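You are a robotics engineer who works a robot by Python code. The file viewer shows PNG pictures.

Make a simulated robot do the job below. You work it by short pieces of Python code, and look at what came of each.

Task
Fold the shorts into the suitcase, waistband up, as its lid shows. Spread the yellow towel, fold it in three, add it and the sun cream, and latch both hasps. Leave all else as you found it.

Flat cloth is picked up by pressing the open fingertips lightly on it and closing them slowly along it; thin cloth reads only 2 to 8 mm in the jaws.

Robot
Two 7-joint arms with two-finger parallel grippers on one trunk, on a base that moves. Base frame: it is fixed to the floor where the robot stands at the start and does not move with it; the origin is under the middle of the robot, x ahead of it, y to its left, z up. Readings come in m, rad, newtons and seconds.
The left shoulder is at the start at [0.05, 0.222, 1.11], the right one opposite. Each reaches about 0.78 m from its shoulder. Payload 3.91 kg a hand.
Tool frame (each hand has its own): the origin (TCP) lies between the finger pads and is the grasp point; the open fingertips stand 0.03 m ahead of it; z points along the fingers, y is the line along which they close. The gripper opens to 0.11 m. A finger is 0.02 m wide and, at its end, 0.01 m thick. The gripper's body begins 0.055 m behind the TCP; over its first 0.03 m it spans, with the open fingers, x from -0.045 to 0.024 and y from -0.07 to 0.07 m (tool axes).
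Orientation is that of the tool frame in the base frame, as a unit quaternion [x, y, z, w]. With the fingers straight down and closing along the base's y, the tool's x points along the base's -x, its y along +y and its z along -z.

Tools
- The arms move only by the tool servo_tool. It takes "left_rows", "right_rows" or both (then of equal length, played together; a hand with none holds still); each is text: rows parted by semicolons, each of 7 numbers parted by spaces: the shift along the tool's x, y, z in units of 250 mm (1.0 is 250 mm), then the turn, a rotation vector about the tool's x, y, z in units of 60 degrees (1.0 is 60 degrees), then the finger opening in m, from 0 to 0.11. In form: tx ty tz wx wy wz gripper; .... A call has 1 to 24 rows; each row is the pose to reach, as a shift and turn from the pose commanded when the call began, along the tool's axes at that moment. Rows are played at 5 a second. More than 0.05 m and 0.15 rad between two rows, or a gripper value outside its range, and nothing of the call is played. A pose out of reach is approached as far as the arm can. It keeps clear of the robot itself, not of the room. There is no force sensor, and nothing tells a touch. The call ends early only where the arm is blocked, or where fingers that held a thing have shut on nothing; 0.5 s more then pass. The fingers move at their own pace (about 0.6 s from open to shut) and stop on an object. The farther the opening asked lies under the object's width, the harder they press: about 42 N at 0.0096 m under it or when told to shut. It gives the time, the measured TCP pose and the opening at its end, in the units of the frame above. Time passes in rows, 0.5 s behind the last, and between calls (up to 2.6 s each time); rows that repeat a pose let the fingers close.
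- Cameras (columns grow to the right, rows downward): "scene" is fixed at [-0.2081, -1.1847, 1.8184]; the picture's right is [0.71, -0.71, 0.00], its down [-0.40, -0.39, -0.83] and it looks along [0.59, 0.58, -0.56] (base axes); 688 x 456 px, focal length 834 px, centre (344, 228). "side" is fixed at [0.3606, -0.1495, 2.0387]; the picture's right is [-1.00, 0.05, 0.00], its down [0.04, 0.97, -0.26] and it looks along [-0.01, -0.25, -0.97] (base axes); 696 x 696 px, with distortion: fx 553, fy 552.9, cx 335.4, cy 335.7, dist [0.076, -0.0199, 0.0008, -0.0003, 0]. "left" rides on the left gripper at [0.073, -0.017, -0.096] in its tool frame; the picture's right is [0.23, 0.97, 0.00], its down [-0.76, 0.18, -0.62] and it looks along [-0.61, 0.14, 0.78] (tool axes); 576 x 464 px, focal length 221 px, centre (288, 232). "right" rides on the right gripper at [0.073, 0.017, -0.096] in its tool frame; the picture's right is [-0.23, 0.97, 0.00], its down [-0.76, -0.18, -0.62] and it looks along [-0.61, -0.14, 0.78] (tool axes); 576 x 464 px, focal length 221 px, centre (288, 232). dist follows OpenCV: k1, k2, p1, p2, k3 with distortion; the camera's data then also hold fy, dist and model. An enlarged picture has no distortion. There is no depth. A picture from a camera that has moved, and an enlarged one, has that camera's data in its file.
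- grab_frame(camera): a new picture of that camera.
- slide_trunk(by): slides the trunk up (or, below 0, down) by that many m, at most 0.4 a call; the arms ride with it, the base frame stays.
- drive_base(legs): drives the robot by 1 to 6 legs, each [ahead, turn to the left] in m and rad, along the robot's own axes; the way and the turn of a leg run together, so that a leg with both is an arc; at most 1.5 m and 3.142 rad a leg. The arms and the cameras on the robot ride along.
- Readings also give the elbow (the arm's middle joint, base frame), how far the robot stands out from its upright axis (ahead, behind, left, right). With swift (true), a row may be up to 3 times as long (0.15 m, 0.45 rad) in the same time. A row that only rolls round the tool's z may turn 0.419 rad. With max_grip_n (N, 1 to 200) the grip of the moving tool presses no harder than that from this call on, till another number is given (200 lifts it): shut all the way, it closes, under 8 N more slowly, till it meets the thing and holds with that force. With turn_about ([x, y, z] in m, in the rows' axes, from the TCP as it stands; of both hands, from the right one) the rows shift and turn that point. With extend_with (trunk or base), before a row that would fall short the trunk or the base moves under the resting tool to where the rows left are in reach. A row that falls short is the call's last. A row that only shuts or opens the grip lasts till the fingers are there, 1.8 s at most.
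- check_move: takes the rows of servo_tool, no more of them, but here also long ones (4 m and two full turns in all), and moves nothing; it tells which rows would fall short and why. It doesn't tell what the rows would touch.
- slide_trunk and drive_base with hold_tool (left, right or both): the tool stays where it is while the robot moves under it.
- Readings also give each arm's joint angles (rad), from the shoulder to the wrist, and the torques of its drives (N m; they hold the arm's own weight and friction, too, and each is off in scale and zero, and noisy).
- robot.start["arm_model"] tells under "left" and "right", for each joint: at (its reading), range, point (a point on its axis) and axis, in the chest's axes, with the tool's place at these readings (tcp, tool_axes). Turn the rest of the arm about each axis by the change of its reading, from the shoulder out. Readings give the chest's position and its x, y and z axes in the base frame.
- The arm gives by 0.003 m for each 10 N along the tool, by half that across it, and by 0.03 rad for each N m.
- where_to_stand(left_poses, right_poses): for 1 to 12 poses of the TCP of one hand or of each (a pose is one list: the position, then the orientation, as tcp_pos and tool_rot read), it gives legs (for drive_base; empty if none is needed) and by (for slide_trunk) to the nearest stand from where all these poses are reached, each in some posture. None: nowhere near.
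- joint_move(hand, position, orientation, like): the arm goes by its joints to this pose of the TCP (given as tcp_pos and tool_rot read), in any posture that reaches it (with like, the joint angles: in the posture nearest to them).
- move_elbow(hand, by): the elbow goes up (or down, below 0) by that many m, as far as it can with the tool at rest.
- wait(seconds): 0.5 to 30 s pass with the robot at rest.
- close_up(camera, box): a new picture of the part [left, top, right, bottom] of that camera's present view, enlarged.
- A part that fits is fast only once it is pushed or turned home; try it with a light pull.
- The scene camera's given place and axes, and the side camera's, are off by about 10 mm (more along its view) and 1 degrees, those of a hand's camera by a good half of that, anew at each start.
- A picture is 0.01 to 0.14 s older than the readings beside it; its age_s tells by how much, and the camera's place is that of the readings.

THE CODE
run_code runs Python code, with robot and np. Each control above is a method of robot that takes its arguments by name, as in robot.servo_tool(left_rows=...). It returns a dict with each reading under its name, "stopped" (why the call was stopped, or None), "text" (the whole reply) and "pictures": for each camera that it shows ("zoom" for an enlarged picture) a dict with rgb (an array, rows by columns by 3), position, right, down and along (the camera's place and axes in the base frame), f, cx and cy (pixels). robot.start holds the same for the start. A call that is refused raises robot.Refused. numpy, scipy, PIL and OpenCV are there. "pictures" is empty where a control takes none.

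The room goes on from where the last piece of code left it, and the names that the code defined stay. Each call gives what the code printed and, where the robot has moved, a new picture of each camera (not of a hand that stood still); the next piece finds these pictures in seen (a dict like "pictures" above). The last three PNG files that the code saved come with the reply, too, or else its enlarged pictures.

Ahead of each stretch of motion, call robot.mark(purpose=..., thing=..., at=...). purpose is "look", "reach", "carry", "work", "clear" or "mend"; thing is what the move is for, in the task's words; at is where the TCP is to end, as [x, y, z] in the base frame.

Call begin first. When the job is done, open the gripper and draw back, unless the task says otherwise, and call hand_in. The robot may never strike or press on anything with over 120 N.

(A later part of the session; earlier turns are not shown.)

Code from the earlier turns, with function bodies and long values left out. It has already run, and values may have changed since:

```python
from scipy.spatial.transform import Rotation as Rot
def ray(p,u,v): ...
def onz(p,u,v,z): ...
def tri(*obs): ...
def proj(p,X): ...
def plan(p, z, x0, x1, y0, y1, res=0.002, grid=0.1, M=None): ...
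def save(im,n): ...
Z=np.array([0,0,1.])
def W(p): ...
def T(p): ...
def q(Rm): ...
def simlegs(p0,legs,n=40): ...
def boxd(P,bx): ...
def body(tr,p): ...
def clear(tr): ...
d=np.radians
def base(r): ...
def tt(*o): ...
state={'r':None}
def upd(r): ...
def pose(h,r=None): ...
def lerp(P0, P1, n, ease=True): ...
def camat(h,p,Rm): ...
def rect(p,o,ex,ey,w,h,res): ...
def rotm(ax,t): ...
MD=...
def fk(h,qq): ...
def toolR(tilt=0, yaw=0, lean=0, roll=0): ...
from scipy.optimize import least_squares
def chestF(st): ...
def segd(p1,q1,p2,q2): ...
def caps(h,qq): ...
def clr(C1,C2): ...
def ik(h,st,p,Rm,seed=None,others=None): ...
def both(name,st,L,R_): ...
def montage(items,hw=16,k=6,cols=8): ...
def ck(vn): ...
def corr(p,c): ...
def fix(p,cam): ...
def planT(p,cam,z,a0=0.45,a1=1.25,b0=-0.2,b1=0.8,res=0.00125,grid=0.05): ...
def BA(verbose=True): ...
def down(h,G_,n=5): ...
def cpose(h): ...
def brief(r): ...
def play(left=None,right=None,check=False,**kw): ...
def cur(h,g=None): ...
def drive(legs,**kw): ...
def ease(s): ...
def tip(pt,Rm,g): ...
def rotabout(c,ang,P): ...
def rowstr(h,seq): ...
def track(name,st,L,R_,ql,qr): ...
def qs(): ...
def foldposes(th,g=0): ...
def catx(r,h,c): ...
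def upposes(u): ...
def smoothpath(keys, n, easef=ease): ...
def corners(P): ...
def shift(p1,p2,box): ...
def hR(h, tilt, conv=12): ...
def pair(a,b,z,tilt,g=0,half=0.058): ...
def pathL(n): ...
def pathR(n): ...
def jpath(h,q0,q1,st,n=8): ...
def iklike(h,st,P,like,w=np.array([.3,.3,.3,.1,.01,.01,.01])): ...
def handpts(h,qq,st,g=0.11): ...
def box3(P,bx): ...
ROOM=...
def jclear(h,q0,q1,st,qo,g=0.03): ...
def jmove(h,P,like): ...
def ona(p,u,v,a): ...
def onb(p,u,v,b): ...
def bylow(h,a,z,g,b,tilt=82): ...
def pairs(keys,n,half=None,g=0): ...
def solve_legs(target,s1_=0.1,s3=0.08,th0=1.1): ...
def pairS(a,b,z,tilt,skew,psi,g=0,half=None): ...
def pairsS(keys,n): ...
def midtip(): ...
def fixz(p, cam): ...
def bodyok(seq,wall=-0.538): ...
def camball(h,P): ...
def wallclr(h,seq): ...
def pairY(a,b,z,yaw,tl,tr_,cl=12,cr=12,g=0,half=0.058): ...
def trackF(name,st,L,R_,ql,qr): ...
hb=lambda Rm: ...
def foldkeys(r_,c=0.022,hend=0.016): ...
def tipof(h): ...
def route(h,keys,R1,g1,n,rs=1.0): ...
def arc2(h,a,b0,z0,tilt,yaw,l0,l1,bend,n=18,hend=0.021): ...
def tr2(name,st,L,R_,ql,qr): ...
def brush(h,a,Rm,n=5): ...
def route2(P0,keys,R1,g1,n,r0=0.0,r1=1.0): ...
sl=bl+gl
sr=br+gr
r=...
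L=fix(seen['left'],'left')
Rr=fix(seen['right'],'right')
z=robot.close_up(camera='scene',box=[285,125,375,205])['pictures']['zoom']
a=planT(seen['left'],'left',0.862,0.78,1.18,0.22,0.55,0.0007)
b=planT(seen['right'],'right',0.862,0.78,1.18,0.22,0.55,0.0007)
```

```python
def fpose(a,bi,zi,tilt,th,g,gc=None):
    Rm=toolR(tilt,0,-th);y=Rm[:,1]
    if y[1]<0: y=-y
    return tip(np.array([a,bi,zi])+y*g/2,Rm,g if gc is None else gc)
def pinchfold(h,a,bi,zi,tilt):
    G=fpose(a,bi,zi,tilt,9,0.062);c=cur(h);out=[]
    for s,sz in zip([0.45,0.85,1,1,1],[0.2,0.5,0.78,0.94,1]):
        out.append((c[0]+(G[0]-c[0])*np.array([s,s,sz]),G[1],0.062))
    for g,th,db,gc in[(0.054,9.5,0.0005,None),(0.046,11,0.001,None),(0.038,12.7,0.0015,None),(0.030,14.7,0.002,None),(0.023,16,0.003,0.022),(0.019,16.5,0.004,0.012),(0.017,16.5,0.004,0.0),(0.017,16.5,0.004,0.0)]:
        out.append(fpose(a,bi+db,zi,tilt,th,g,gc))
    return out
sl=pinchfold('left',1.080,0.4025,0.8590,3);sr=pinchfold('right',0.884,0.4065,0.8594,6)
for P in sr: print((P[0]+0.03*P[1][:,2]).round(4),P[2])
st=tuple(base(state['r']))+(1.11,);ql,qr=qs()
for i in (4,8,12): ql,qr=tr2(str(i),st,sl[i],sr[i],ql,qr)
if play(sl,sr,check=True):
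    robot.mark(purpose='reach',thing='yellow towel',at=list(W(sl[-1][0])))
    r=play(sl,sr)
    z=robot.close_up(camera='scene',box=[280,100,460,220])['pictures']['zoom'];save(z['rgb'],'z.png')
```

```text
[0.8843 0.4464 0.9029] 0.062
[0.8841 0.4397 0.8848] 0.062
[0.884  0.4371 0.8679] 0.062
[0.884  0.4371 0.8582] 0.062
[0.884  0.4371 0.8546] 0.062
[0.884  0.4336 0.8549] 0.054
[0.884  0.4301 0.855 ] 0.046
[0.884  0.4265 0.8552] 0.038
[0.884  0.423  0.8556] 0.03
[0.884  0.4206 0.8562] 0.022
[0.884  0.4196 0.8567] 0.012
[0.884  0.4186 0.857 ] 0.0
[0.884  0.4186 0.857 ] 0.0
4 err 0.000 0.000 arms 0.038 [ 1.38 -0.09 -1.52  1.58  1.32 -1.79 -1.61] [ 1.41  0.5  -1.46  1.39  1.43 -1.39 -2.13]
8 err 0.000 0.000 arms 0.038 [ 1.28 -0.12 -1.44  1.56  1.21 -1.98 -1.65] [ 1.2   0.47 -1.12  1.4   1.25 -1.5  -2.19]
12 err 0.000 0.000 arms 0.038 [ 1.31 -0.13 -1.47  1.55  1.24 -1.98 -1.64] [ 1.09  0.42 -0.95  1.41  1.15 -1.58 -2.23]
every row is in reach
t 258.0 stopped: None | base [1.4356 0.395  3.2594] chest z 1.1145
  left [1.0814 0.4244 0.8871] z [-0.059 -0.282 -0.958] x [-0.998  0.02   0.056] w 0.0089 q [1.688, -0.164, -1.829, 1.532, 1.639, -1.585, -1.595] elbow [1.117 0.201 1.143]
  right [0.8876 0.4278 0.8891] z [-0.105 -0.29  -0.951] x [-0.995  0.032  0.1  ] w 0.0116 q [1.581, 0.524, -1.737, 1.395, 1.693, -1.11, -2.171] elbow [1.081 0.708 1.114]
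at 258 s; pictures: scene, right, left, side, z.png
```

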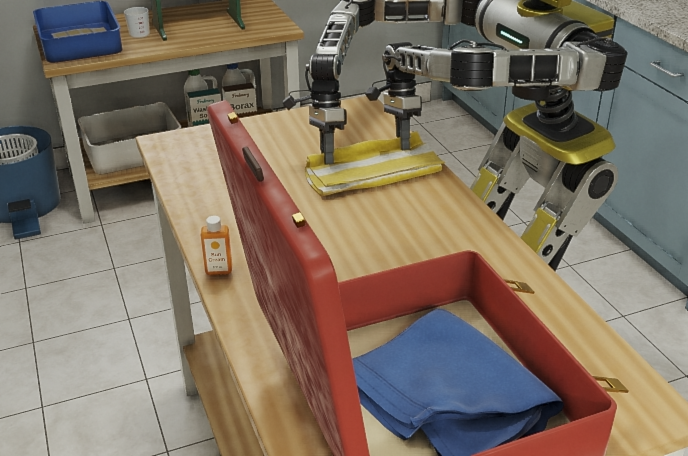

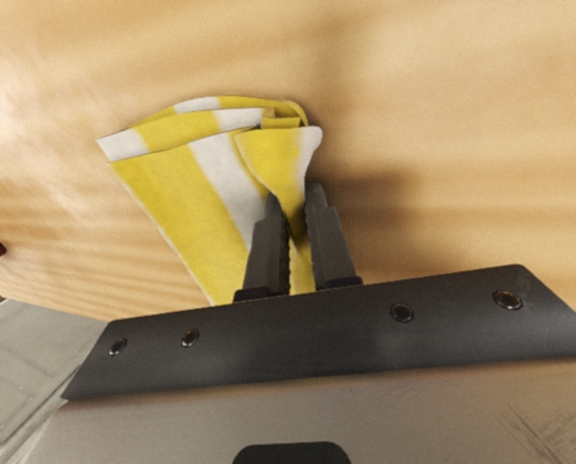

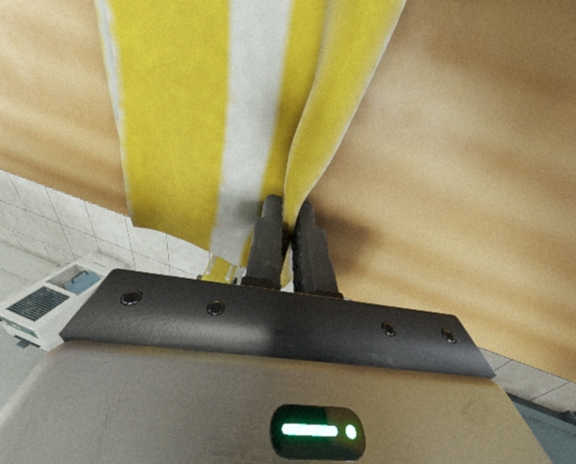

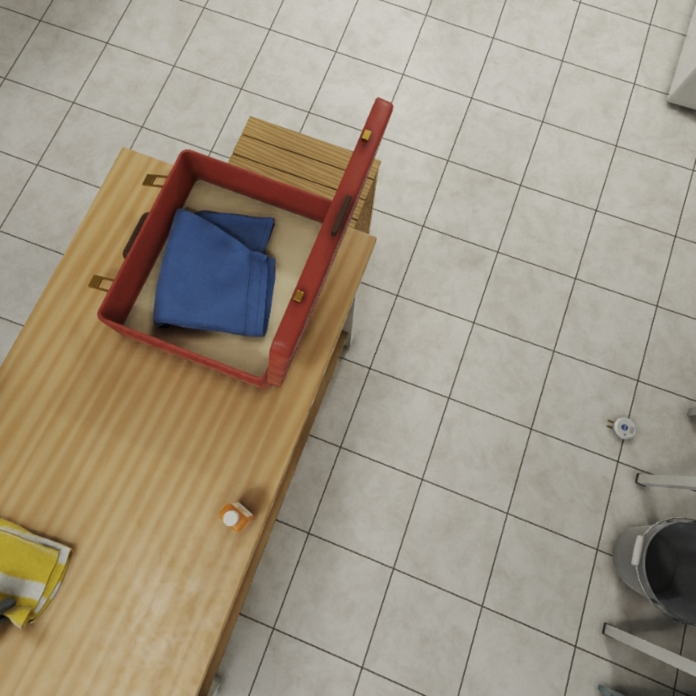

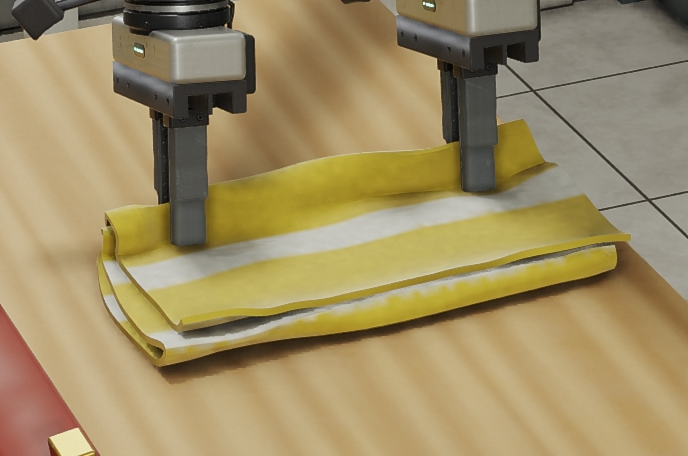

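```python
z1=robot.close_up(camera='scene',box=[385,115,460,175])['pictures']['zoom']
z2=robot.close_up(camera='left',box=[200,160,360,300])['pictures']['zoom']
z3=robot.close_up(camera='right',box=[200,70,360,260])['pictures']['zoom']
save(z1['rgb'],'z1.png');save(z2['rgb'],'z2.png');save(z3['rgb'],'z3.png')
```

```text
at 258 s; pictures: z1.png, z2.png, z3.png
```

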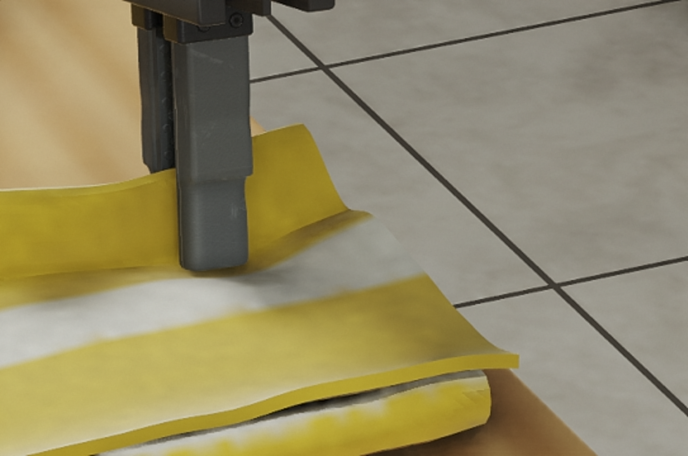

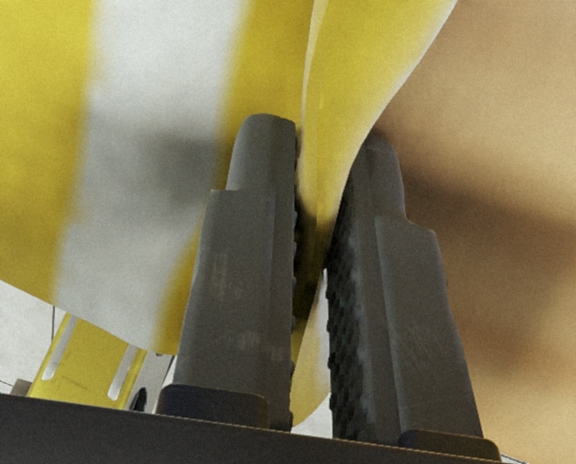

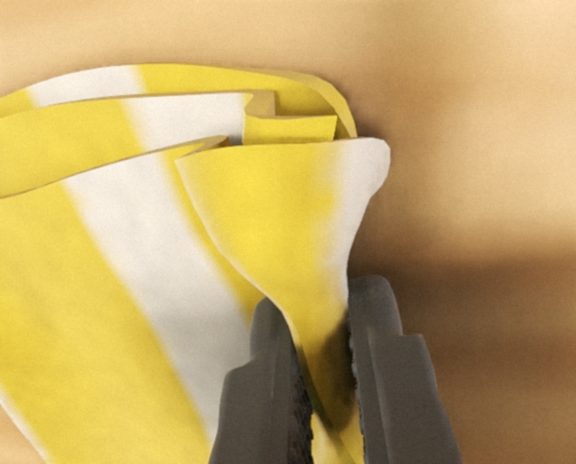

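```python
HALF=0.098
def pairC(m,psi,lean,g=0,tl=3,tr_=6,half=None):
    half=HALF if half is None else half
    Rz=rotm(Z,d(psi));e=Rz@np.array([1.,0,0]);m=np.asarray(m,float)
    def Rh(t): return Rz@rotm(np.array([1.,0,0]),d(lean))@toolR(t,0,0)
    return tip(m+half*e,Rh(tl),g),tip(m-half*e,Rh(tr_),g)
print(np.abs(pairC([0,0,0],0,-16.5)[0][1]-cur('left')[1]).max(),tipof('left'),tipof('right'))
b0=base(state['r']);fw=np.array([np.cos(b0[2]),np.sin(b0[2])]);mE=b0[:2]+0.52*fw;psiE=np.degrees(b0[2])-270
keys=[(0,[0.982,0.4166,0.857,0,-16.5,3,6]),(0.12,[0.982,0.408,0.895,0,-15,3,6]),(0.27,[0.981,0.378,0.95,0,-12,3,6]),(0.42,[0.975,0.345,1.005,-5,-14,3,6]),(0.7,[0.95,0.335,1.07,-42,-30,1,3]),(1,[mE[0],mE[1],1.115,psiE,-45,0,0])]
o=smoothpath(keys,24);PP=[pairC(v[:3],v[3],v[4],0,v[5],v[6]) for v in o];sl=[p[0] for p in PP];sr=[p[1] for p in PP]
def steps(s,h):
    s=[cur(h)]+s
    return max(np.linalg.norm(s[i+1][0]-s[i][0]) for i in range(len(s)-1)).round(3),max(Rot.from_matrix(s[i][1].T@s[i+1][1]).magnitude() for i in range(len(s)-1)).round(3)
print(steps(sl,'left'),steps(sr,'right'))
ql,qr=qs()
for i in range(3,24,4): ql,qr=tr2(str(i),st,sl[i],sr[i],ql,qr)
play(sl,sr,check=True)
st2=(1.43,-0.34,np.pi,1.11)
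for m,ln in [((0.91,-0.34,1.115),-45),((0.71,-0.34,1.06),-55),((0.72,-0.34,1.0),-50),((0.76,-0.34,0.93),-38),((0.79,-0.34,0.915),-30)]:
    P=pairC(m,-90,ln,0,0,0);ql,qr=tr2(str(m),st2,P[0],P[1],ql,qr);print('   wall',wallclr('left',[P[0]]),wallclr('right',[P[1]]))
```

```text
0.0 [1.08   0.4146 0.8566] [0.884  0.4186 0.857 ]
Traceback (most recent call last):
  File "code106", line 14, in <module>
    print(steps(sl,'left'),steps(sr,'right'))
          ~~~~~^^^^^^^^^^^
  File "code106", line 13, in steps
    return max(np.linalg.norm(s[i+1][0]-s[i][0]) for i in range(len(s)-1)).round(3),max(Rot.from_matrix(s[i][1].T@s[i+1][1]).magnitude() for i in range(len(s)-1)).round(3)
                                                                                    ^^^^^^^^^^^^^^^^^^^^^^^^^^^^^^^^^^^^^^^^^^^^^^^^^^^^^^^^^^^^^^^^^^^^^^^^^^^^^^^^^^^^
AttributeError: 'float' object has no attribute 'round'
at 258 s; pictures: none, as the robot has not moved
```

```python
def steps(s,h):
    s=[cur(h)]+s
    return round(max(np.linalg.norm(s[i+1][0]-s[i][0]) for i in range(len(s)-1)),3),round(max(Rot.from_matrix(s[i][1].T@s[i+1][1]).magnitude() for i in range(len(s)-1)),3)
print(steps(sl,'left'),steps(sr,'right'))
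ql,qr=qs()
for i in range(3,24,4): ql,qr=tr2(str(i),st,sl[i],sr[i],ql,qr)
try: play(sl,sr,check=True)
except Exception as e: print(e)
st2=(1.43,-0.34,np.pi,1.11)
for m,ln in [((0.91,-0.34,1.115),-45),((0.71,-0.34,1.06),-55),((0.72,-0.34,1.0),-50),((0.76,-0.34,0.93),-38),((0.79,-0.34,0.915),-30)]:
    P=pairC(m,-90,ln,0,0,0);ql,qr=tr2(str(m),st2,P[0],P[1],ql,qr);print('   wall',wallclr('left',[P[0]]),wallclr('right',[P[1]]))
```

```text
(np.float64(0.025), 0.15) (np.float64(0.022), 0.149)
3 err 0.000 0.000 arms 0.037 [ 1.52 -0.08 -1.53  1.6   1.46 -1.88 -1.6 ] [ 1.43  0.48 -1.36  1.39  1.47 -1.41 -2.12]
7 err 0.000 0.000 arms 0.037 [ 1.58  0.06 -1.37  1.72  1.55 -1.98 -1.62] [ 1.39  0.25 -1.03  1.26  1.25 -1.74 -2.12]
11 err 0.000 0.000 arms 0.038 [ 1.84  0.19 -1.43  1.75  1.72 -1.98 -1.92] [ 1.42  0.15 -0.8   1.2   1.11 -1.87 -1.95]
15 err 0.000 0.000 arms 0.040 [ 1.97  0.31 -1.48  1.82  1.54 -1.98 -2.57] [ 1.38  0.35 -0.75  1.54  1.1  -1.81 -1.35]
19 err 0.011 0.000 arms 0.042 [ 2.4   0.41 -1.94  1.92  1.57 -1.42 -2.97] [ 1.46  0.46 -0.86  1.79  1.02 -1.8  -0.82]
23 err 0.040 0.000 arms 0.043 [ 2.82  0.19 -2.54  2.02  1.52 -0.63 -2.97] [ 1.52  0.43 -0.94  1.9   0.88 -1.93 -0.49]
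left hand would fall short: row 21, 22, 23, 24 (row 21: joint 7 at its end (1 is at the shoulder); short by 0.014 m and 0.105 rad; another posture of the arm reaches the last pose; with extend_with the robot looks for a place from which the rows are in reach)
(0.91, -0.34, 1.115) err 0.040 0.000 arms 0.043 [ 2.82  0.19 -2.54  2.02  1.52 -0.63 -2.97] [ 1.49  0.41 -0.9   1.9   0.85 -1.96 -0.51]
   wall 0.1525 0.1525
(0.71, -0.34, 1.06) err 0.038 0.000 arms 0.046 [ 2.21  0.11 -2.54  1.32  1.13 -0.54 -2.97] [ 1.41  0.23 -0.98  1.17  0.52 -1.29 -0.83]
   wall 0.1098 0.1218
(0.72, -0.34, 1.0) err 0.036 0.000 arms 0.046 [ 2.13  0.12 -2.54  1.34  1.13 -0.54 -2.97] [ 1.27  0.21 -0.89  1.19  0.45 -1.32 -0.86]
   wall 0.0712 0.0887
(0.76, -0.34, 0.93) err 0.050 0.000 arms 0.046 [ 2.08  0.13 -2.54  1.44  1.19 -0.57 -2.97] [ 1.15  0.21 -0.84  1.24  0.5  -1.46 -0.89]
   wall 0.0545 0.045
(0.79, -0.34, 0.915) err 0.066 0.000 arms 0.046 [ 2.11  0.15 -2.54  1.53  1.26 -0.58 -2.97] [ 1.15  0.21 -0.84  1.27  0.58 -1.58 -0.89]
   wall 0.0383 0.0383
at 258 s; pictures: scene, side
```

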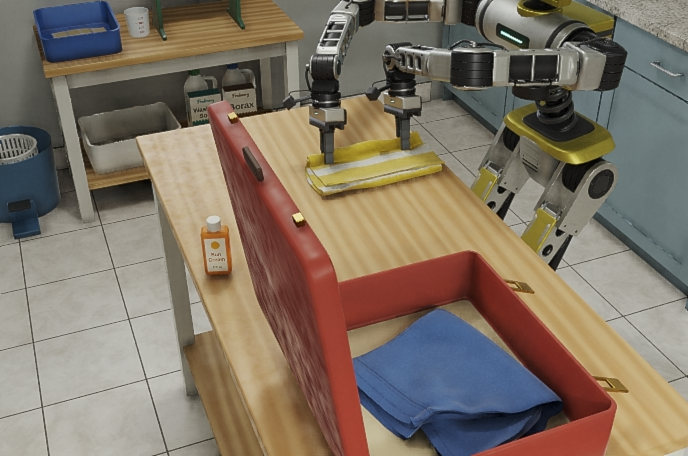

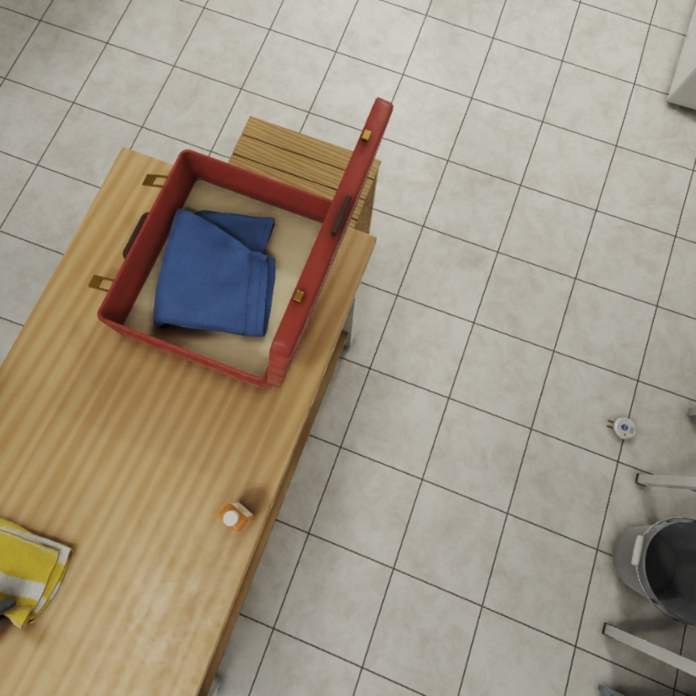

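```python
rng0=MD['left']['rng'].copy()
MD['left']['rng'][6,0]=-4.5
def ik0(h,st,P,seed,elb=None):
    o,Rc=chestF(st);pl=Rc.T@(np.asarray(P[0])-o);Rl=Rc.T@P[1];m=MD[h]
    def f(qq):
        pp,RR,Pj,_=fk(h,qq)
        return np.r_[(pp-pl)*100,Rot.from_matrix(Rl.T@RR).as_rotvec()*20,0.3*(qq[2]-elb)]
    r=least_squares(f,np.clip(seed,m['rng'][:,0]+.04,m['rng'][:,1]-.04),bounds=(m['rng'][:,0]+.03,m['rng'][:,1]-.03),max_nfev=60)
    return r.x,np.linalg.norm(r.fun[:3])/100
for b0_ in(-0.34,-0.42):
  st2=(1.43,b0_,np.pi,1.11)
  for psi in(-77,-90):
    for tl in(-15,0,15):
      s=''
      for m,ln in [((0.72,-0.34,1.04),-50),((0.76,-0.34,0.93),-38),((0.80,-0.34,0.915),-28)]:
        P=pairC(m,psi,ln,0,tl,0)
        for elb in(-1.7,-2.3):
            qq,e=ik0('left',st2,P[0],np.array([1.8,0.3,-1.8,1.3,1.3,-0.8,-3.0]),elb);s+=' q7 %.2f q6 %.2f e %.3f|'%(qq[6],qq[5],e)
      print(b0_,psi,tl,s)
MD['left']['rng'][:]=rng0
r=robot.grab_frame(camera='side');print({k:v for k,v in r.items() if 'open' in k or 'grip' in k})
```

```text
-0.34 -77 -15  q7 -3.46 q6 -1.48 e 0.000| q7 -3.34 q6 -1.21 e 0.000| q7 -3.40 q6 -1.51 e 0.000| q7 -3.29 q6 -1.19 e 0.000| q7 -3.42 q6 -1.58 e 0.000| q7 -3.36 q6 -1.22 e 0.000|
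-0.34 -77 0  q7 -3.43 q6 -1.27 e 0.000| q7 -3.28 q6 -0.93 e 0.000| q7 -3.38 q6 -1.28 e 0.000| q7 -3.24 q6 -0.91 e 0.000| q7 -3.41 q6 -1.34 e 0.000| q7 -3.35 q6 -0.94 e 0.000|
-0.34 -77 15  q7 -3.49 q6 -1.00 e 0.000| q7 -3.31 q6 -0.64 e 0.000| q7 -3.44 q6 -1.00 e 0.000| q7 -3.27 q6 -0.63 e 0.000| q7 -3.47 q6 -1.07 e 0.000| q7 -3.41 q6 -0.68 e 0.000|
-0.34 -90 -15  q7 -3.62 q6 -1.29 e 0.000| q7 -3.49 q6 -0.99 e 0.000| q7 -3.60 q6 -1.34 e 0.000| q7 -3.48 q6 -1.02 e 0.000| q7 -3.64 q6 -1.44 e 0.000| q7 -3.58 q6 -1.09 e 0.000|
-0.34 -90 0  q7 -3.69 q6 -1.05 e 0.000| q7 -3.57 q6 -0.72 e 0.000| q7 -3.67 q6 -1.10 e 0.000| q7 -3.56 q6 -0.75 e 0.000| q7 -3.72 q6 -1.21 e 0.000| q7 -3.68 q6 -0.84 e 0.000|
-0.34 -90 15  q7 -3.92 q6 -0.79 e 0.000| q7 -3.90 q6 -0.47 e 0.000| q7 -3.88 q6 -0.84 e 0.000| q7 -3.86 q6 -0.50 e 0.000| q7 -3.90 q6 -0.97 e 0.000| q7 -3.96 q6 -0.62 e 0.000|
-0.42 -77 -15  q7 -3.55 q6 -1.43 e 0.000| q7 -3.50 q6 -1.30 e 0.000| q7 -3.45 q6 -1.49 e 0.000| q7 -3.39 q6 -1.27 e 0.000| q7 -3.45 q6 -1.58 e 0.000| q7 -3.42 q6 -1.30 e 0.000|
-0.42 -77 0  q7 -3.41 q6 -1.29 e 0.000| q7 -3.31 q6 -0.98 e 0.000| q7 -3.35 q6 -1.30 e 0.000| q7 -3.25 q6 -0.96 e 0.000| q7 -3.36 q6 -1.36 e 0.000| q7 -3.33 q6 -0.98 e 0.000|
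-0.42 -77 15  q7 -3.41 q6 -1.04 e 0.000| q7 -3.27 q6 -0.68 e 0.000| q7 -3.35 q6 -1.05 e 0.000| q7 -3.20 q6 -0.66 e 0.000| q7 -3.37 q6 -1.10 e 0.000| q7 -3.32 q6 -0.69 e 0.000|
-0.42 -90 -15  q7 -3.65 q6 -1.28 e 0.000| q7 -3.58 q6 -1.07 e 0.000| q7 -3.62 q6 -1.34 e 0.000| q7 -3.54 q6 -1.09 e 0.000| q7 -3.65 q6 -1.45 e 0.000| q7 -3.61 q6 -1.16 e 0.000|
-0.42 -90 0  q7 -3.65 q6 -1.08 e 0.000| q7 -3.57 q6 -0.78 e 0.000| q7 -3.62 q6 -1.13 e 0.000| q7 -3.54 q6 -0.80 e 0.000| q7 -3.66 q6 -1.23 e 0.000| q7 -3.65 q6 -0.88 e 0.000|
-0.42 -90 15  q7 -3.80 q6 -0.83 e 0.000| q7 -3.77 q6 -0.50 e 0.000| q7 -3.76 q6 -0.87 e 0.000| q7 -3.73 q6 -0.52 e 0.000| q7 -3.78 q6 -0.99 e 0.000| q7 -3.84 q6 -0.63 e 0.000|
{}
at 258 s; pictures: none, as the robot has not moved
```

```python
MD['left']['rng'][6,0]=-4.5
for hd,b0_ in((160,-0.45),(155,-0.45),(150,-0.45),(155,-0.38),(155,-0.52),(150,-0.52)):
  st2=(1.43,b0_,d(hd),1.11)
  for psi in(-78,-88):
      s=''
      for m,ln in [((0.77,-0.33,1.04),-52),((0.81,-0.33,0.93),-38),((0.86,-0.33,0.915),-24)]:
        P=pairC(m,psi,ln,0,0,0)
        qq,e=ik0('left',st2,P[0],np.array([1.8,0.3,-1.8,1.3,1.3,-0.8,-3.0]),-1.8);q2,e2=ik0('right',st2,P[1],np.array([1.4,0.2,-1,1.1,0.5,-1.3,-0.8]),-1.3)
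        s+=' Lq7 %.2f q6 %.2f e %.3f Rq4 %.2f q2 %.2f e %.3f|'%(qq[6],qq[5],e,q2[3],q2[1],e2)
      print(hd,b0_,psi,s)
MD['left']['rng'][:]=rng0
print(ROOM)
```

```text
160 -0.45 -78  Lq7 -3.04 q6 -1.57 e 0.000 Rq4 0.90 q2 0.13 e 0.000| Lq7 -2.96 q6 -1.51 e 0.000 Rq4 0.97 q2 0.14 e 0.000| Lq7 -2.98 q6 -1.48 e 0.000 Rq4 1.01 q2 0.15 e 0.000|
160 -0.45 -88  Lq7 -3.20 q6 -1.40 e 0.000 Rq4 1.08 q2 0.16 e 0.000| Lq7 -3.15 q6 -1.37 e 0.000 Rq4 1.12 q2 0.18 e 0.000| Lq7 -3.20 q6 -1.39 e 0.000 Rq4 1.15 q2 0.19 e 0.000|
155 -0.45 -78  Lq7 -3.02 q6 -1.62 e 0.000 Rq4 0.70 q2 -0.05 e 0.000| Lq7 -2.93 q6 -1.55 e 0.000 Rq4 0.78 q2 -0.03 e 0.000| Lq7 -2.94 q6 -1.51 e 0.000 Rq4 0.84 q2 -0.02 e 0.000|
155 -0.45 -88  Lq7 -3.18 q6 -1.45 e 0.000 Rq4 0.92 q2 0.00 e 0.000| Lq7 -3.12 q6 -1.41 e 0.000 Rq4 0.97 q2 0.02 e 0.000| Lq7 -3.16 q6 -1.42 e 0.000 Rq4 1.00 q2 0.04 e 0.000|
150 -0.45 -78  Lq7 -3.01 q6 -1.67 e 0.000 Rq4 0.36 q2 -0.29 e 0.000| Lq7 -2.90 q6 -1.58 e 0.000 Rq4 0.52 q2 -0.23 e 0.000| Lq7 -2.91 q6 -1.54 e 0.000 Rq4 0.61 q2 -0.21 e 0.000|
150 -0.45 -88  Lq7 -3.18 q6 -1.50 e 0.000 Rq4 0.72 q2 -0.17 e 0.000| Lq7 -3.10 q6 -1.44 e 0.000 Rq4 0.79 q2 -0.14 e 0.000| Lq7 -3.13 q6 -1.46 e 0.000 Rq4 0.83 q2 -0.12 e 0.000|
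155 -0.38 -78  Lq7 -3.09 q6 -1.60 e 0.000 Rq4 0.69 q2 -0.18 e 0.000| Lq7 -3.00 q6 -1.52 e 0.000 Rq4 0.76 q2 -0.16 e 0.000| Lq7 -3.02 q6 -1.51 e 0.000 Rq4 0.81 q2 -0.16 e 0.000|
155 -0.38 -88  Lq7 -3.27 q6 -1.41 e 0.000 Rq4 0.88 q2 -0.14 e 0.000| Lq7 -3.21 q6 -1.37 e 0.000 Rq4 0.93 q2 -0.13 e 0.000| Lq7 -3.26 q6 -1.42 e 0.000 Rq4 0.96 q2 -0.12 e 0.000|
155 -0.52 -78  Lq7 -3.01 q6 -1.62 e 0.000 Rq4 0.59 q2 0.02 e 0.000| Lq7 -2.91 q6 -1.54 e 0.000 Rq4 0.70 q2 0.06 e 0.000| Lq7 -2.92 q6 -1.51 e 0.000 Rq4 0.77 q2 0.08 e 0.000|
155 -0.52 -88  Lq7 -3.15 q6 -1.46 e 0.000 Rq4 0.88 q2 0.11 e 0.000| Lq7 -3.09 q6 -1.41 e 0.000 Rq4 0.93 q2 0.13 e 0.000| Lq7 -3.13 q6 -1.42 e 0.000 Rq4 0.97 q2 0.15 e 0.000|
150 -0.52 -78  Lq7 -2.98 q6 -1.67 e 0.000 Rq4 0.14 q2 -0.28 e 0.003| Lq7 -2.87 q6 -1.58 e 0.000 Rq4 0.35 q2 -0.19 e 0.000| Lq7 -2.87 q6 -1.54 e 0.000 Rq4 0.50 q2 -0.13 e 0.000|
150 -0.52 -88  Lq7 -3.13 q6 -1.51 e 0.000 Rq4 0.66 q2 -0.07 e 0.000| Lq7 -3.05 q6 -1.45 e 0.000 Rq4 0.73 q2 -0.04 e 0.000| Lq7 -3.08 q6 -1.45 e 0.000 Rq4 0.78 q2 -0.02 e 0.000|
{'table': (0.49, 1.147, -0.55, 0.75, 0.78, 0.85), 'shorts': (0.7, 1.2, -0.1, 0.23, 0.8, 0.89), 'case': (0.57, 1.02, -0.55, -0.13, 0.85, 0.96)}
at 258 s; pictures: none, as the robot has not moved
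```

```python
c=cur('left');t0=tipof('left');sl=[]
def Rl(lean,roll,tilt=3): return rotm(np.array([1.,0,0]),d(lean))@toolR(tilt,0,0,roll)
# roll<0 about the fingers = counter-clockwise from above
for zz,bb,ro,g,ln in[(0.862,0.4185,0,0.03,-16),(0.88,0.423,0,0.045,-15),(0.90,0.428,-4,0.05,-14),(0.912,0.43,-20,0.052,-13),(0.916,0.43,-44,0.054,-12),(0.917,0.43,-68,0.056,-11),(0.917,0.43,-92,0.058,-10),(0.917,0.43,-116,0.06,-9),(0.917,0.43,-140,0.062,-9),(0.916,0.43,-163,0.062,-9),(0.914,0.43,-177,0.062,-9),(0.912,0.43,-180,0.062,-9)]:
    sl.append(tip([1.078,bb,zz],Rl(ln,ro),g))
print(steps(sl,'left'),sl[6][1][:,0].round(2))
ql,qr=qs()
for i in(3,5,7,9,11): ql,qr=tr2(str(i),st,sl[i],cur('right'),ql,qr)
if play(sl,None,check=True) and sl[6][1][1,0]<-0.8:
    robot.mark(purpose='mend',thing='yellow towel',at=list(W(sl[-1][0])))
    r=play(sl,None,swift=True)
    z=robot.close_up(camera='scene',box=[280,100,460,220])['pictures']['zoom'];save(z['rgb'],'z.png')
```

```text
(np.float64(0.021), 0.42) [ 0.03 -0.98  0.17]
3 err 0.000 0.000 arms 0.051 [ 1.49 -0.14 -1.45  1.54  1.43 -1.93 -1.26] [ 1.39  0.52 -1.43  1.41  1.48 -1.3  -2.15]
5 err 0.000 0.000 arms 0.053 [ 1.43 -0.13 -1.37  1.57  1.37 -1.98 -0.43] [ 1.73  0.49 -1.97  1.41  1.86 -0.98 -2.18]
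7 err 0.000 0.000 arms 0.058 [ 1.4  -0.11 -1.34  1.59  1.34 -1.98  0.4 ] [ 1.49  0.53 -1.59  1.41  1.58 -1.2  -2.15]
9 err 0.000 0.000 arms 0.059 [ 1.4  -0.11 -1.34  1.59  1.34 -1.98  1.22] [ 1.3   0.51 -1.29  1.41  1.39 -1.37 -2.16]
11 err 0.000 0.000 arms 0.059 [ 1.39 -0.11 -1.34  1.59  1.32 -1.98  1.51] [ 1.44  0.53 -1.52  1.41  1.53 -1.24 -2.15]
every row is in reach
t 260.9 stopped: None | base [1.4356 0.395  3.2594] chest z 1.1109
  left [1.0798 0.435  0.9422] z [-0.052 -0.155 -0.987] x [ 0.999 -0.009 -0.052] w 0.0623 q [1.967, -0.134, -1.88, 1.581, 1.915, -1.379, 1.482] elbow [1.136 0.193 1.218]
  right [0.8872 0.4273 0.8893] z [-0.104 -0.292 -0.951] x [-0.995  0.03   0.1  ] w 0.0115 q [1.587, 0.524, -1.733, 1.395, 1.696, -1.117, -2.173] elbow [1.081 0.708 1.112]
at 261 s; pictures: scene, left, side, z.png
```

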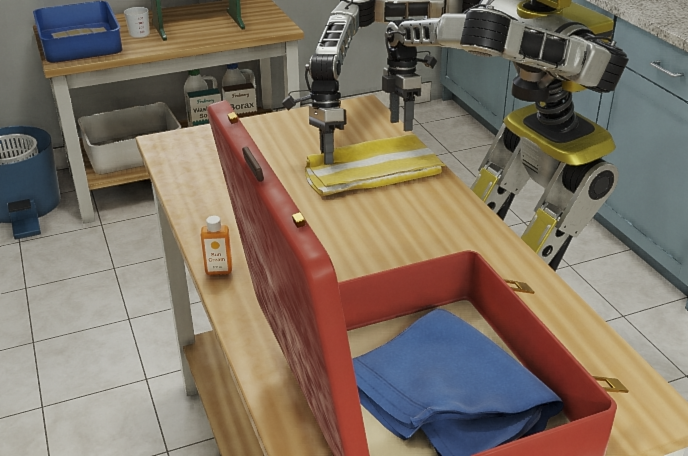

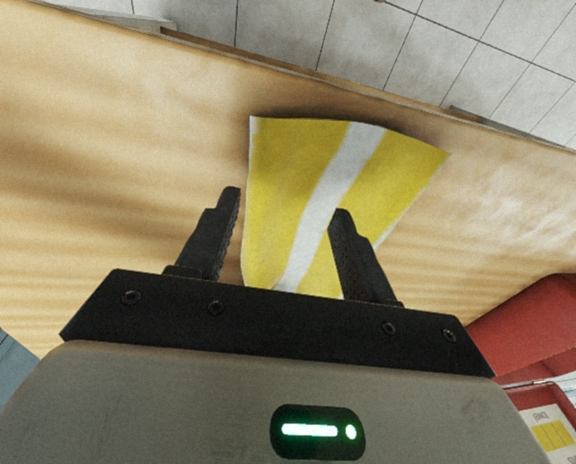

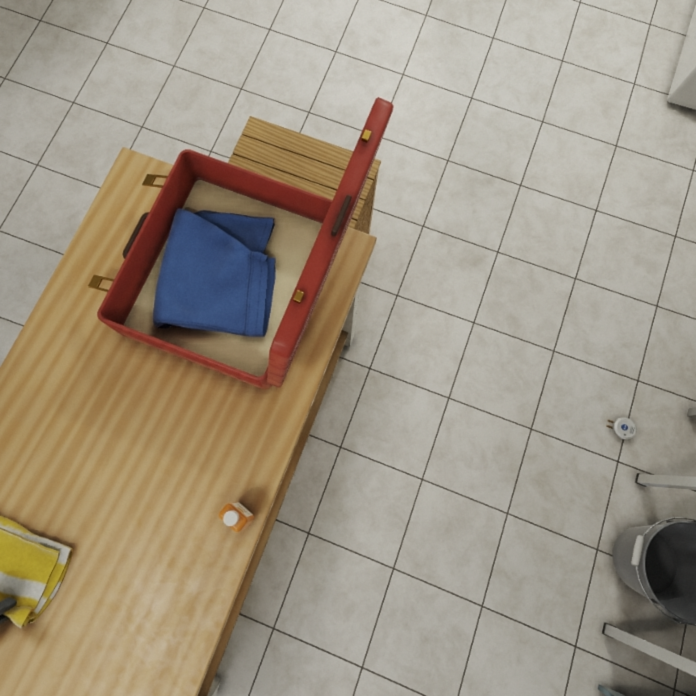

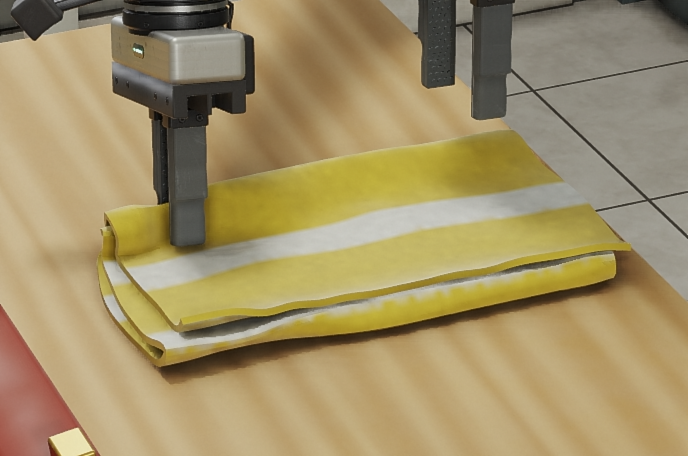

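```python
L=fix(seen['left'],'left')
for u,v in[(250,116),(248,170),(246,200),(241,265),(449,153),(400,215)]: print('L',T(onz(L,u,v,0.860)).round(4))
def fpose(a,bi,zi,tilt,th,g,gc=None,roll=-180):
    Rm=Rl(-th,roll,tilt);y=Rm[:,1]
    if y[1]<0: y=-y
    return tip(np.array([a,bi,zi])+y*g/2,Rm,g if gc is None else gc)
def pinchfold(h,a,bi,zi,tilt,g0=0.066):
    G=fpose(a,bi,zi,tilt,8.5,g0);c=cur(h);out=[]
    for s,sz in zip([0.6,1,1,1],[0.3,0.68,0.92,1]):
        out.append((c[0]+(G[0]-c[0])*np.array([s,s,sz]),G[1],g0))
    for g,th,db,gc in[(0.057,9.3,0.0005,None),(0.048,10.7,0.001,None),(0.039,12.5,0.0015,None),(0.030,14.7,0.002,None),(0.023,16,0.003,0.022),(0.019,16.5,0.004,0.012),(0.017,16.5,0.004,0.0),(0.017,16.5,0.004,0.0)]:
        out.append(fpose(a,bi+db,zi,tilt,th,g,gc))
    return out
```

```text
L [1.1181 0.4584 0.86  ]
L [1.0771 0.4552 0.86  ]
L [1.0475 0.4536 0.86  ]
L [0.9556 0.4497 0.86  ]
L [1.1214 0.2797 0.86  ]
L [1.0494 0.2855 0.86  ]
at 261 s; pictures: none, as the robot has not moved
```

```python
sl=pinchfold('left',1.068,0.396,0.8592,3)
if play(sl,None,check=True):
    robot.mark(purpose='mend',thing='yellow towel',at=list(W(sl[-1][0])))
    r=play(sl,None)
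    z=robot.close_up(camera='scene',box=[280,100,460,220])['pictures']['zoom'];save(z['rgb'],'z.png')
    z=robot.close_up(camera='left',box=[200,80,400,260])['pictures']['zoom'];save(z['rgb'],'z2.png')
```

```text
every row is in reach
t 263.5 stopped: None | base [1.4356 0.395  3.2594] chest z 1.1117
  left [1.0697 0.4175 0.8873] z [-0.055 -0.283 -0.957] x [ 0.998 -0.019 -0.052] w 0.011 q [1.881, -0.213, -2.014, 1.511, 1.854, -1.388, 1.468] elbow [1.129 0.214 1.191]
  right [0.8873 0.4273 0.8894] z [-0.104 -0.292 -0.951] x [-0.995  0.03   0.1  ] w 0.0115 q [1.585, 0.524, -1.733, 1.395, 1.696, -1.117, -2.173] elbow [1.081 0.708 1.112]
at 264 s; pictures: scene, left, side, z.png, z2.png
```

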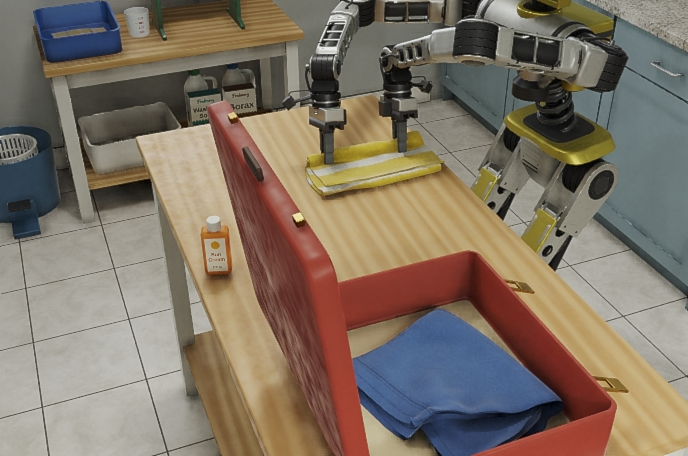

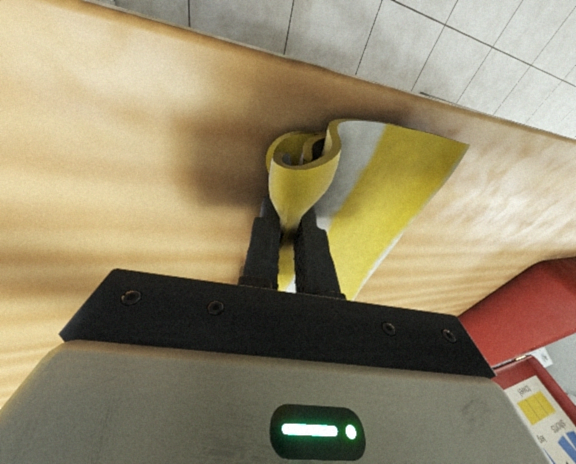

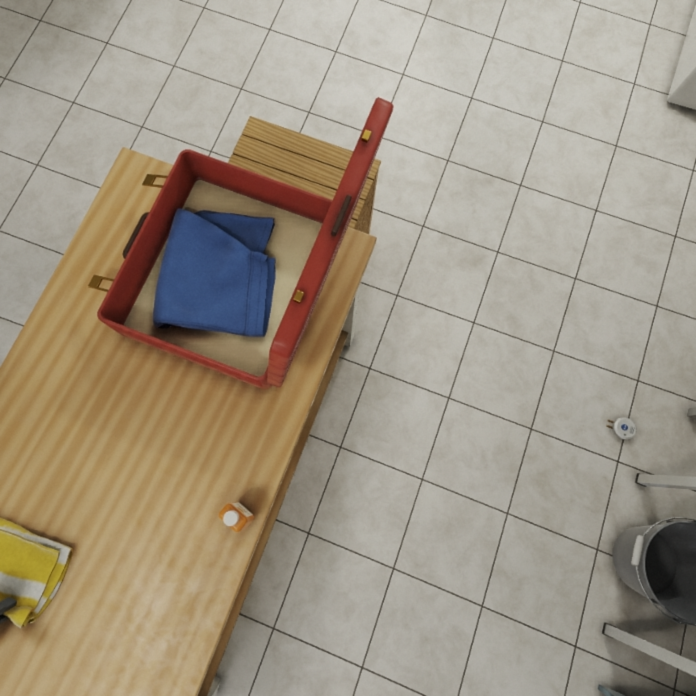

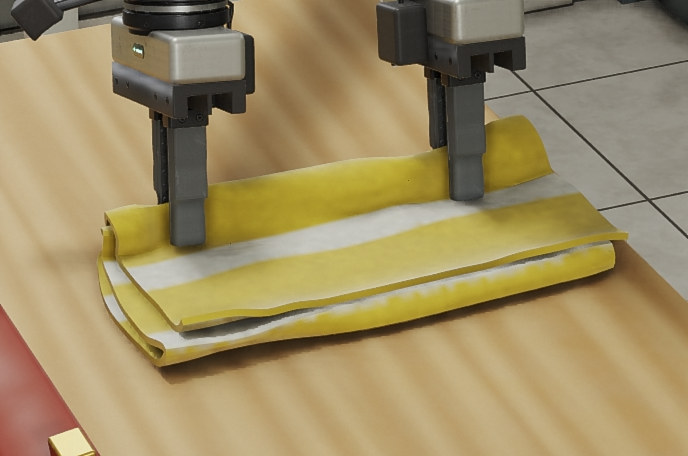

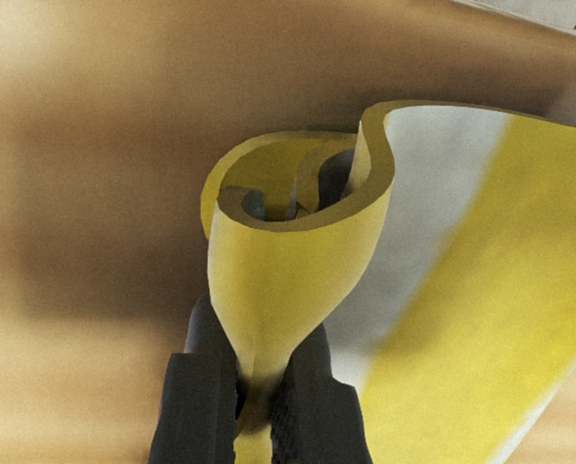

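```python
tL,tR=tipof('left'),tipof('right');m0=(tL+tR)/2;e0=(tL-tR)/2;e0[2]=0
def pairC(m,psi,lean,g=0,tl=3,tr_=6):
    Rz=rotm(Z,d(psi));e=Rz@e0;m=np.asarray(m,float);Rx=rotm(np.array([1.,0,0]),d(lean))
    return tip(m+e,Rz@Rx@toolR(tl,0,0,-180),g),tip(m-e,Rz@Rx@toolR(tr_,0,0),g)
print(m0,e0,np.abs(pairC(m0,0,-16.5)[0][1]-cur('left')[1]).max())
keys=[(0,[*m0,0,-16.5,3,6]),(0.11,[m0[0],0.405,0.895,0,-15,3,6]),(0.24,[m0[0],0.376,0.95,0,-12,3,6]),(0.37,[0.97,0.345,1.005,-5,-14,3,6]),(0.68,[0.945,0.335,1.07,-43,-30,1,3]),(1,[mE[0],mE[1],1.115,psiE,-45,0,0])]
o=smoothpath(keys,24);PP=[pairC(v[:3],v[3],v[4],0,v[5],v[6]) for v in o];sl=[p[0] for p in PP];sr=[p[1] for p in PP]
print(steps(sl,'left'),steps(sr,'right'))
ql,qr=qs()
for i in range(3,24,4): ql,qr=tr2(str(i),st,sl[i],sr[i],ql,qr)
ok=play(sl,sr,check=True)
st2=(1.43,-0.34,np.pi,1.11)
for m,ln in [((0.91,-0.34,1.115),-45),((0.70,-0.34,1.06),-55),((0.71,-0.34,1.0),-50),((0.76,-0.34,0.93),-38),((0.79,-0.34,0.915),-30)]:
    P=pairC(m,-90,ln,0,0,0);ql,qr=tr2(str(m),st2,P[0],P[1],ql,qr)
```

```text
[0.976  0.4134 0.8569] [ 0.092  -0.0052  0.    ] 0.0
(np.float64(0.027), 0.139) (np.float64(0.025), 0.138)
3 err 0.000 0.000 arms 0.050 [ 1.57 -0.05 -1.56  1.59  1.5  -1.84  1.51] [ 1.49  0.49 -1.44  1.39  1.53 -1.37 -2.12]
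7 err 0.000 0.000 arms 0.056 [ 1.63  0.11 -1.37  1.71  1.58 -1.98  1.45] [ 1.48  0.27 -1.13  1.24  1.35 -1.69 -2.08]
11 err 0.000 0.000 arms 0.073 [ 1.88  0.21 -1.46  1.71  1.7  -1.98  1.05] [ 1.42  0.2  -0.8   1.27  1.14 -1.86 -1.83]
15 err 0.000 0.000 arms 0.081 [ 1.93  0.31 -1.46  1.79  1.47 -1.98  0.46] [ 1.4   0.38 -0.78  1.6   1.11 -1.8  -1.26]
19 err 0.000 0.000 arms 0.085 [ 1.74  0.41 -1.22  1.85  1.11 -1.98 -0.06] [ 1.46  0.46 -0.87  1.82  1.01 -1.82 -0.77]
23 err 0.000 0.000 arms 0.088 [ 1.6   0.46 -1.04  1.87  0.95 -1.85 -0.44] [ 1.52  0.42 -0.94  1.91  0.88 -1.95 -0.47]
every row is in reach
(0.91, -0.34, 1.115) err 0.000 0.000 arms 0.088 [ 1.52  0.41 -0.94  1.87  0.86 -1.93 -0.5 ] [ 1.49  0.4  -0.9   1.91  0.85 -1.97 -0.49]
(0.7, -0.34, 1.06) err 0.000 0.000 arms 0.088 [ 1.46  0.19 -1.03  1.05  0.56 -1.22 -0.83] [ 1.41  0.2  -0.97  1.12  0.51 -1.27 -0.83]
(0.71, -0.34, 1.0) err 0.000 0.000 arms 0.088 [ 1.31  0.17 -0.92  1.07  0.47 -1.26 -0.88] [ 1.27  0.18 -0.87  1.14  0.43 -1.31 -0.88]
(0.76, -0.34, 0.93) err 0.000 0.000 arms 0.088 [ 1.19  0.2  -0.89  1.19  0.53 -1.43 -0.87] [ 1.16  0.21 -0.86  1.26  0.5  -1.47 -0.87]
(0.79, -0.34, 0.915) err 0.000 0.000 arms 0.088 [ 1.17  0.2  -0.86  1.22  0.59 -1.56 -0.89] [ 1.14  0.21 -0.85  1.29  0.58 -1.6  -0.87]
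at 264 s; pictures: scene, side
```

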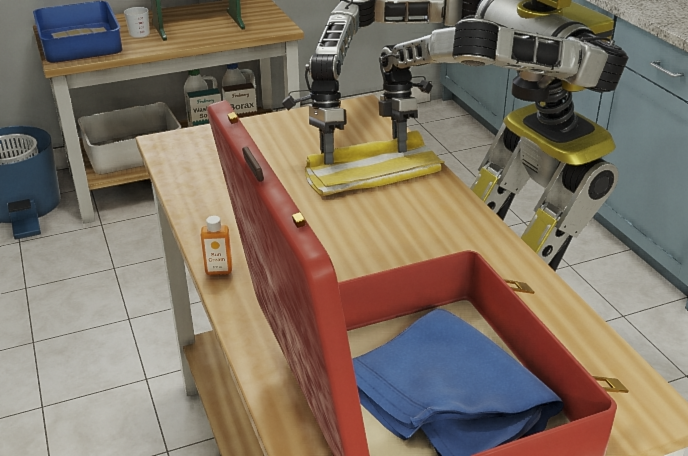

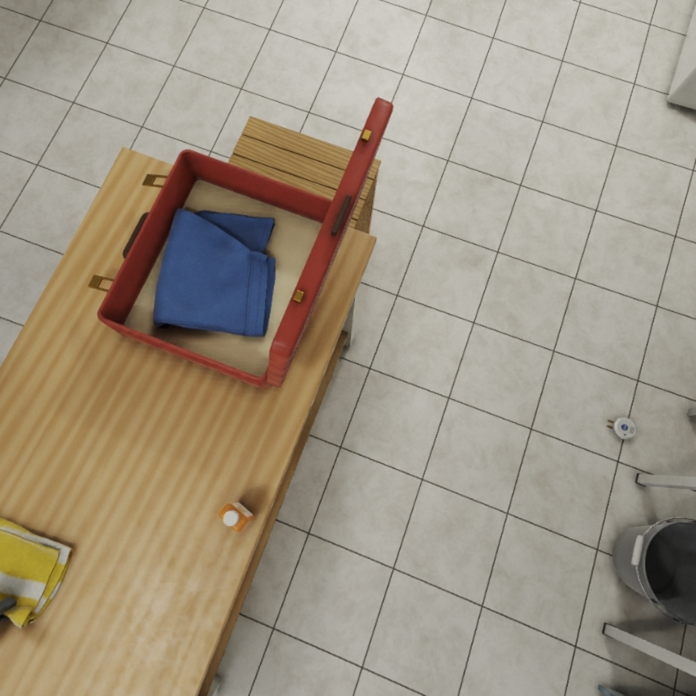

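```python
robot.mark(purpose='carry',thing='yellow towel',at=list(W(sl[-1][0])))
r=play(sl,sr)
z=robot.close_up(camera='scene',box=[260,0,480,200])['pictures']['zoom'];save(z['rgb'],'z.png')
```

```text
t 268.8 stopped: None | base [1.4356 0.395  3.2594] chest z 1.1114
  left [0.9449 0.2451 1.1358] z [-0.703 -0.083 -0.706] x [ 0.118 -0.993 -0.001] w 0.0098 q [2.238, 0.536, -1.817, 1.864, 1.375, -1.312, -0.201] elbow [1.217 0.007 1.272]
  right [0.9336 0.4284 1.1363] z [-0.7  -0.08 -0.71] x [-0.118  0.993  0.005] w 0.0103 q [2.204, 0.562, -1.759, 1.899, 1.361, -1.36, -0.206] elbow [1.134 0.725 1.264]
at 270 s; pictures: scene, right, left, side, z.png
```

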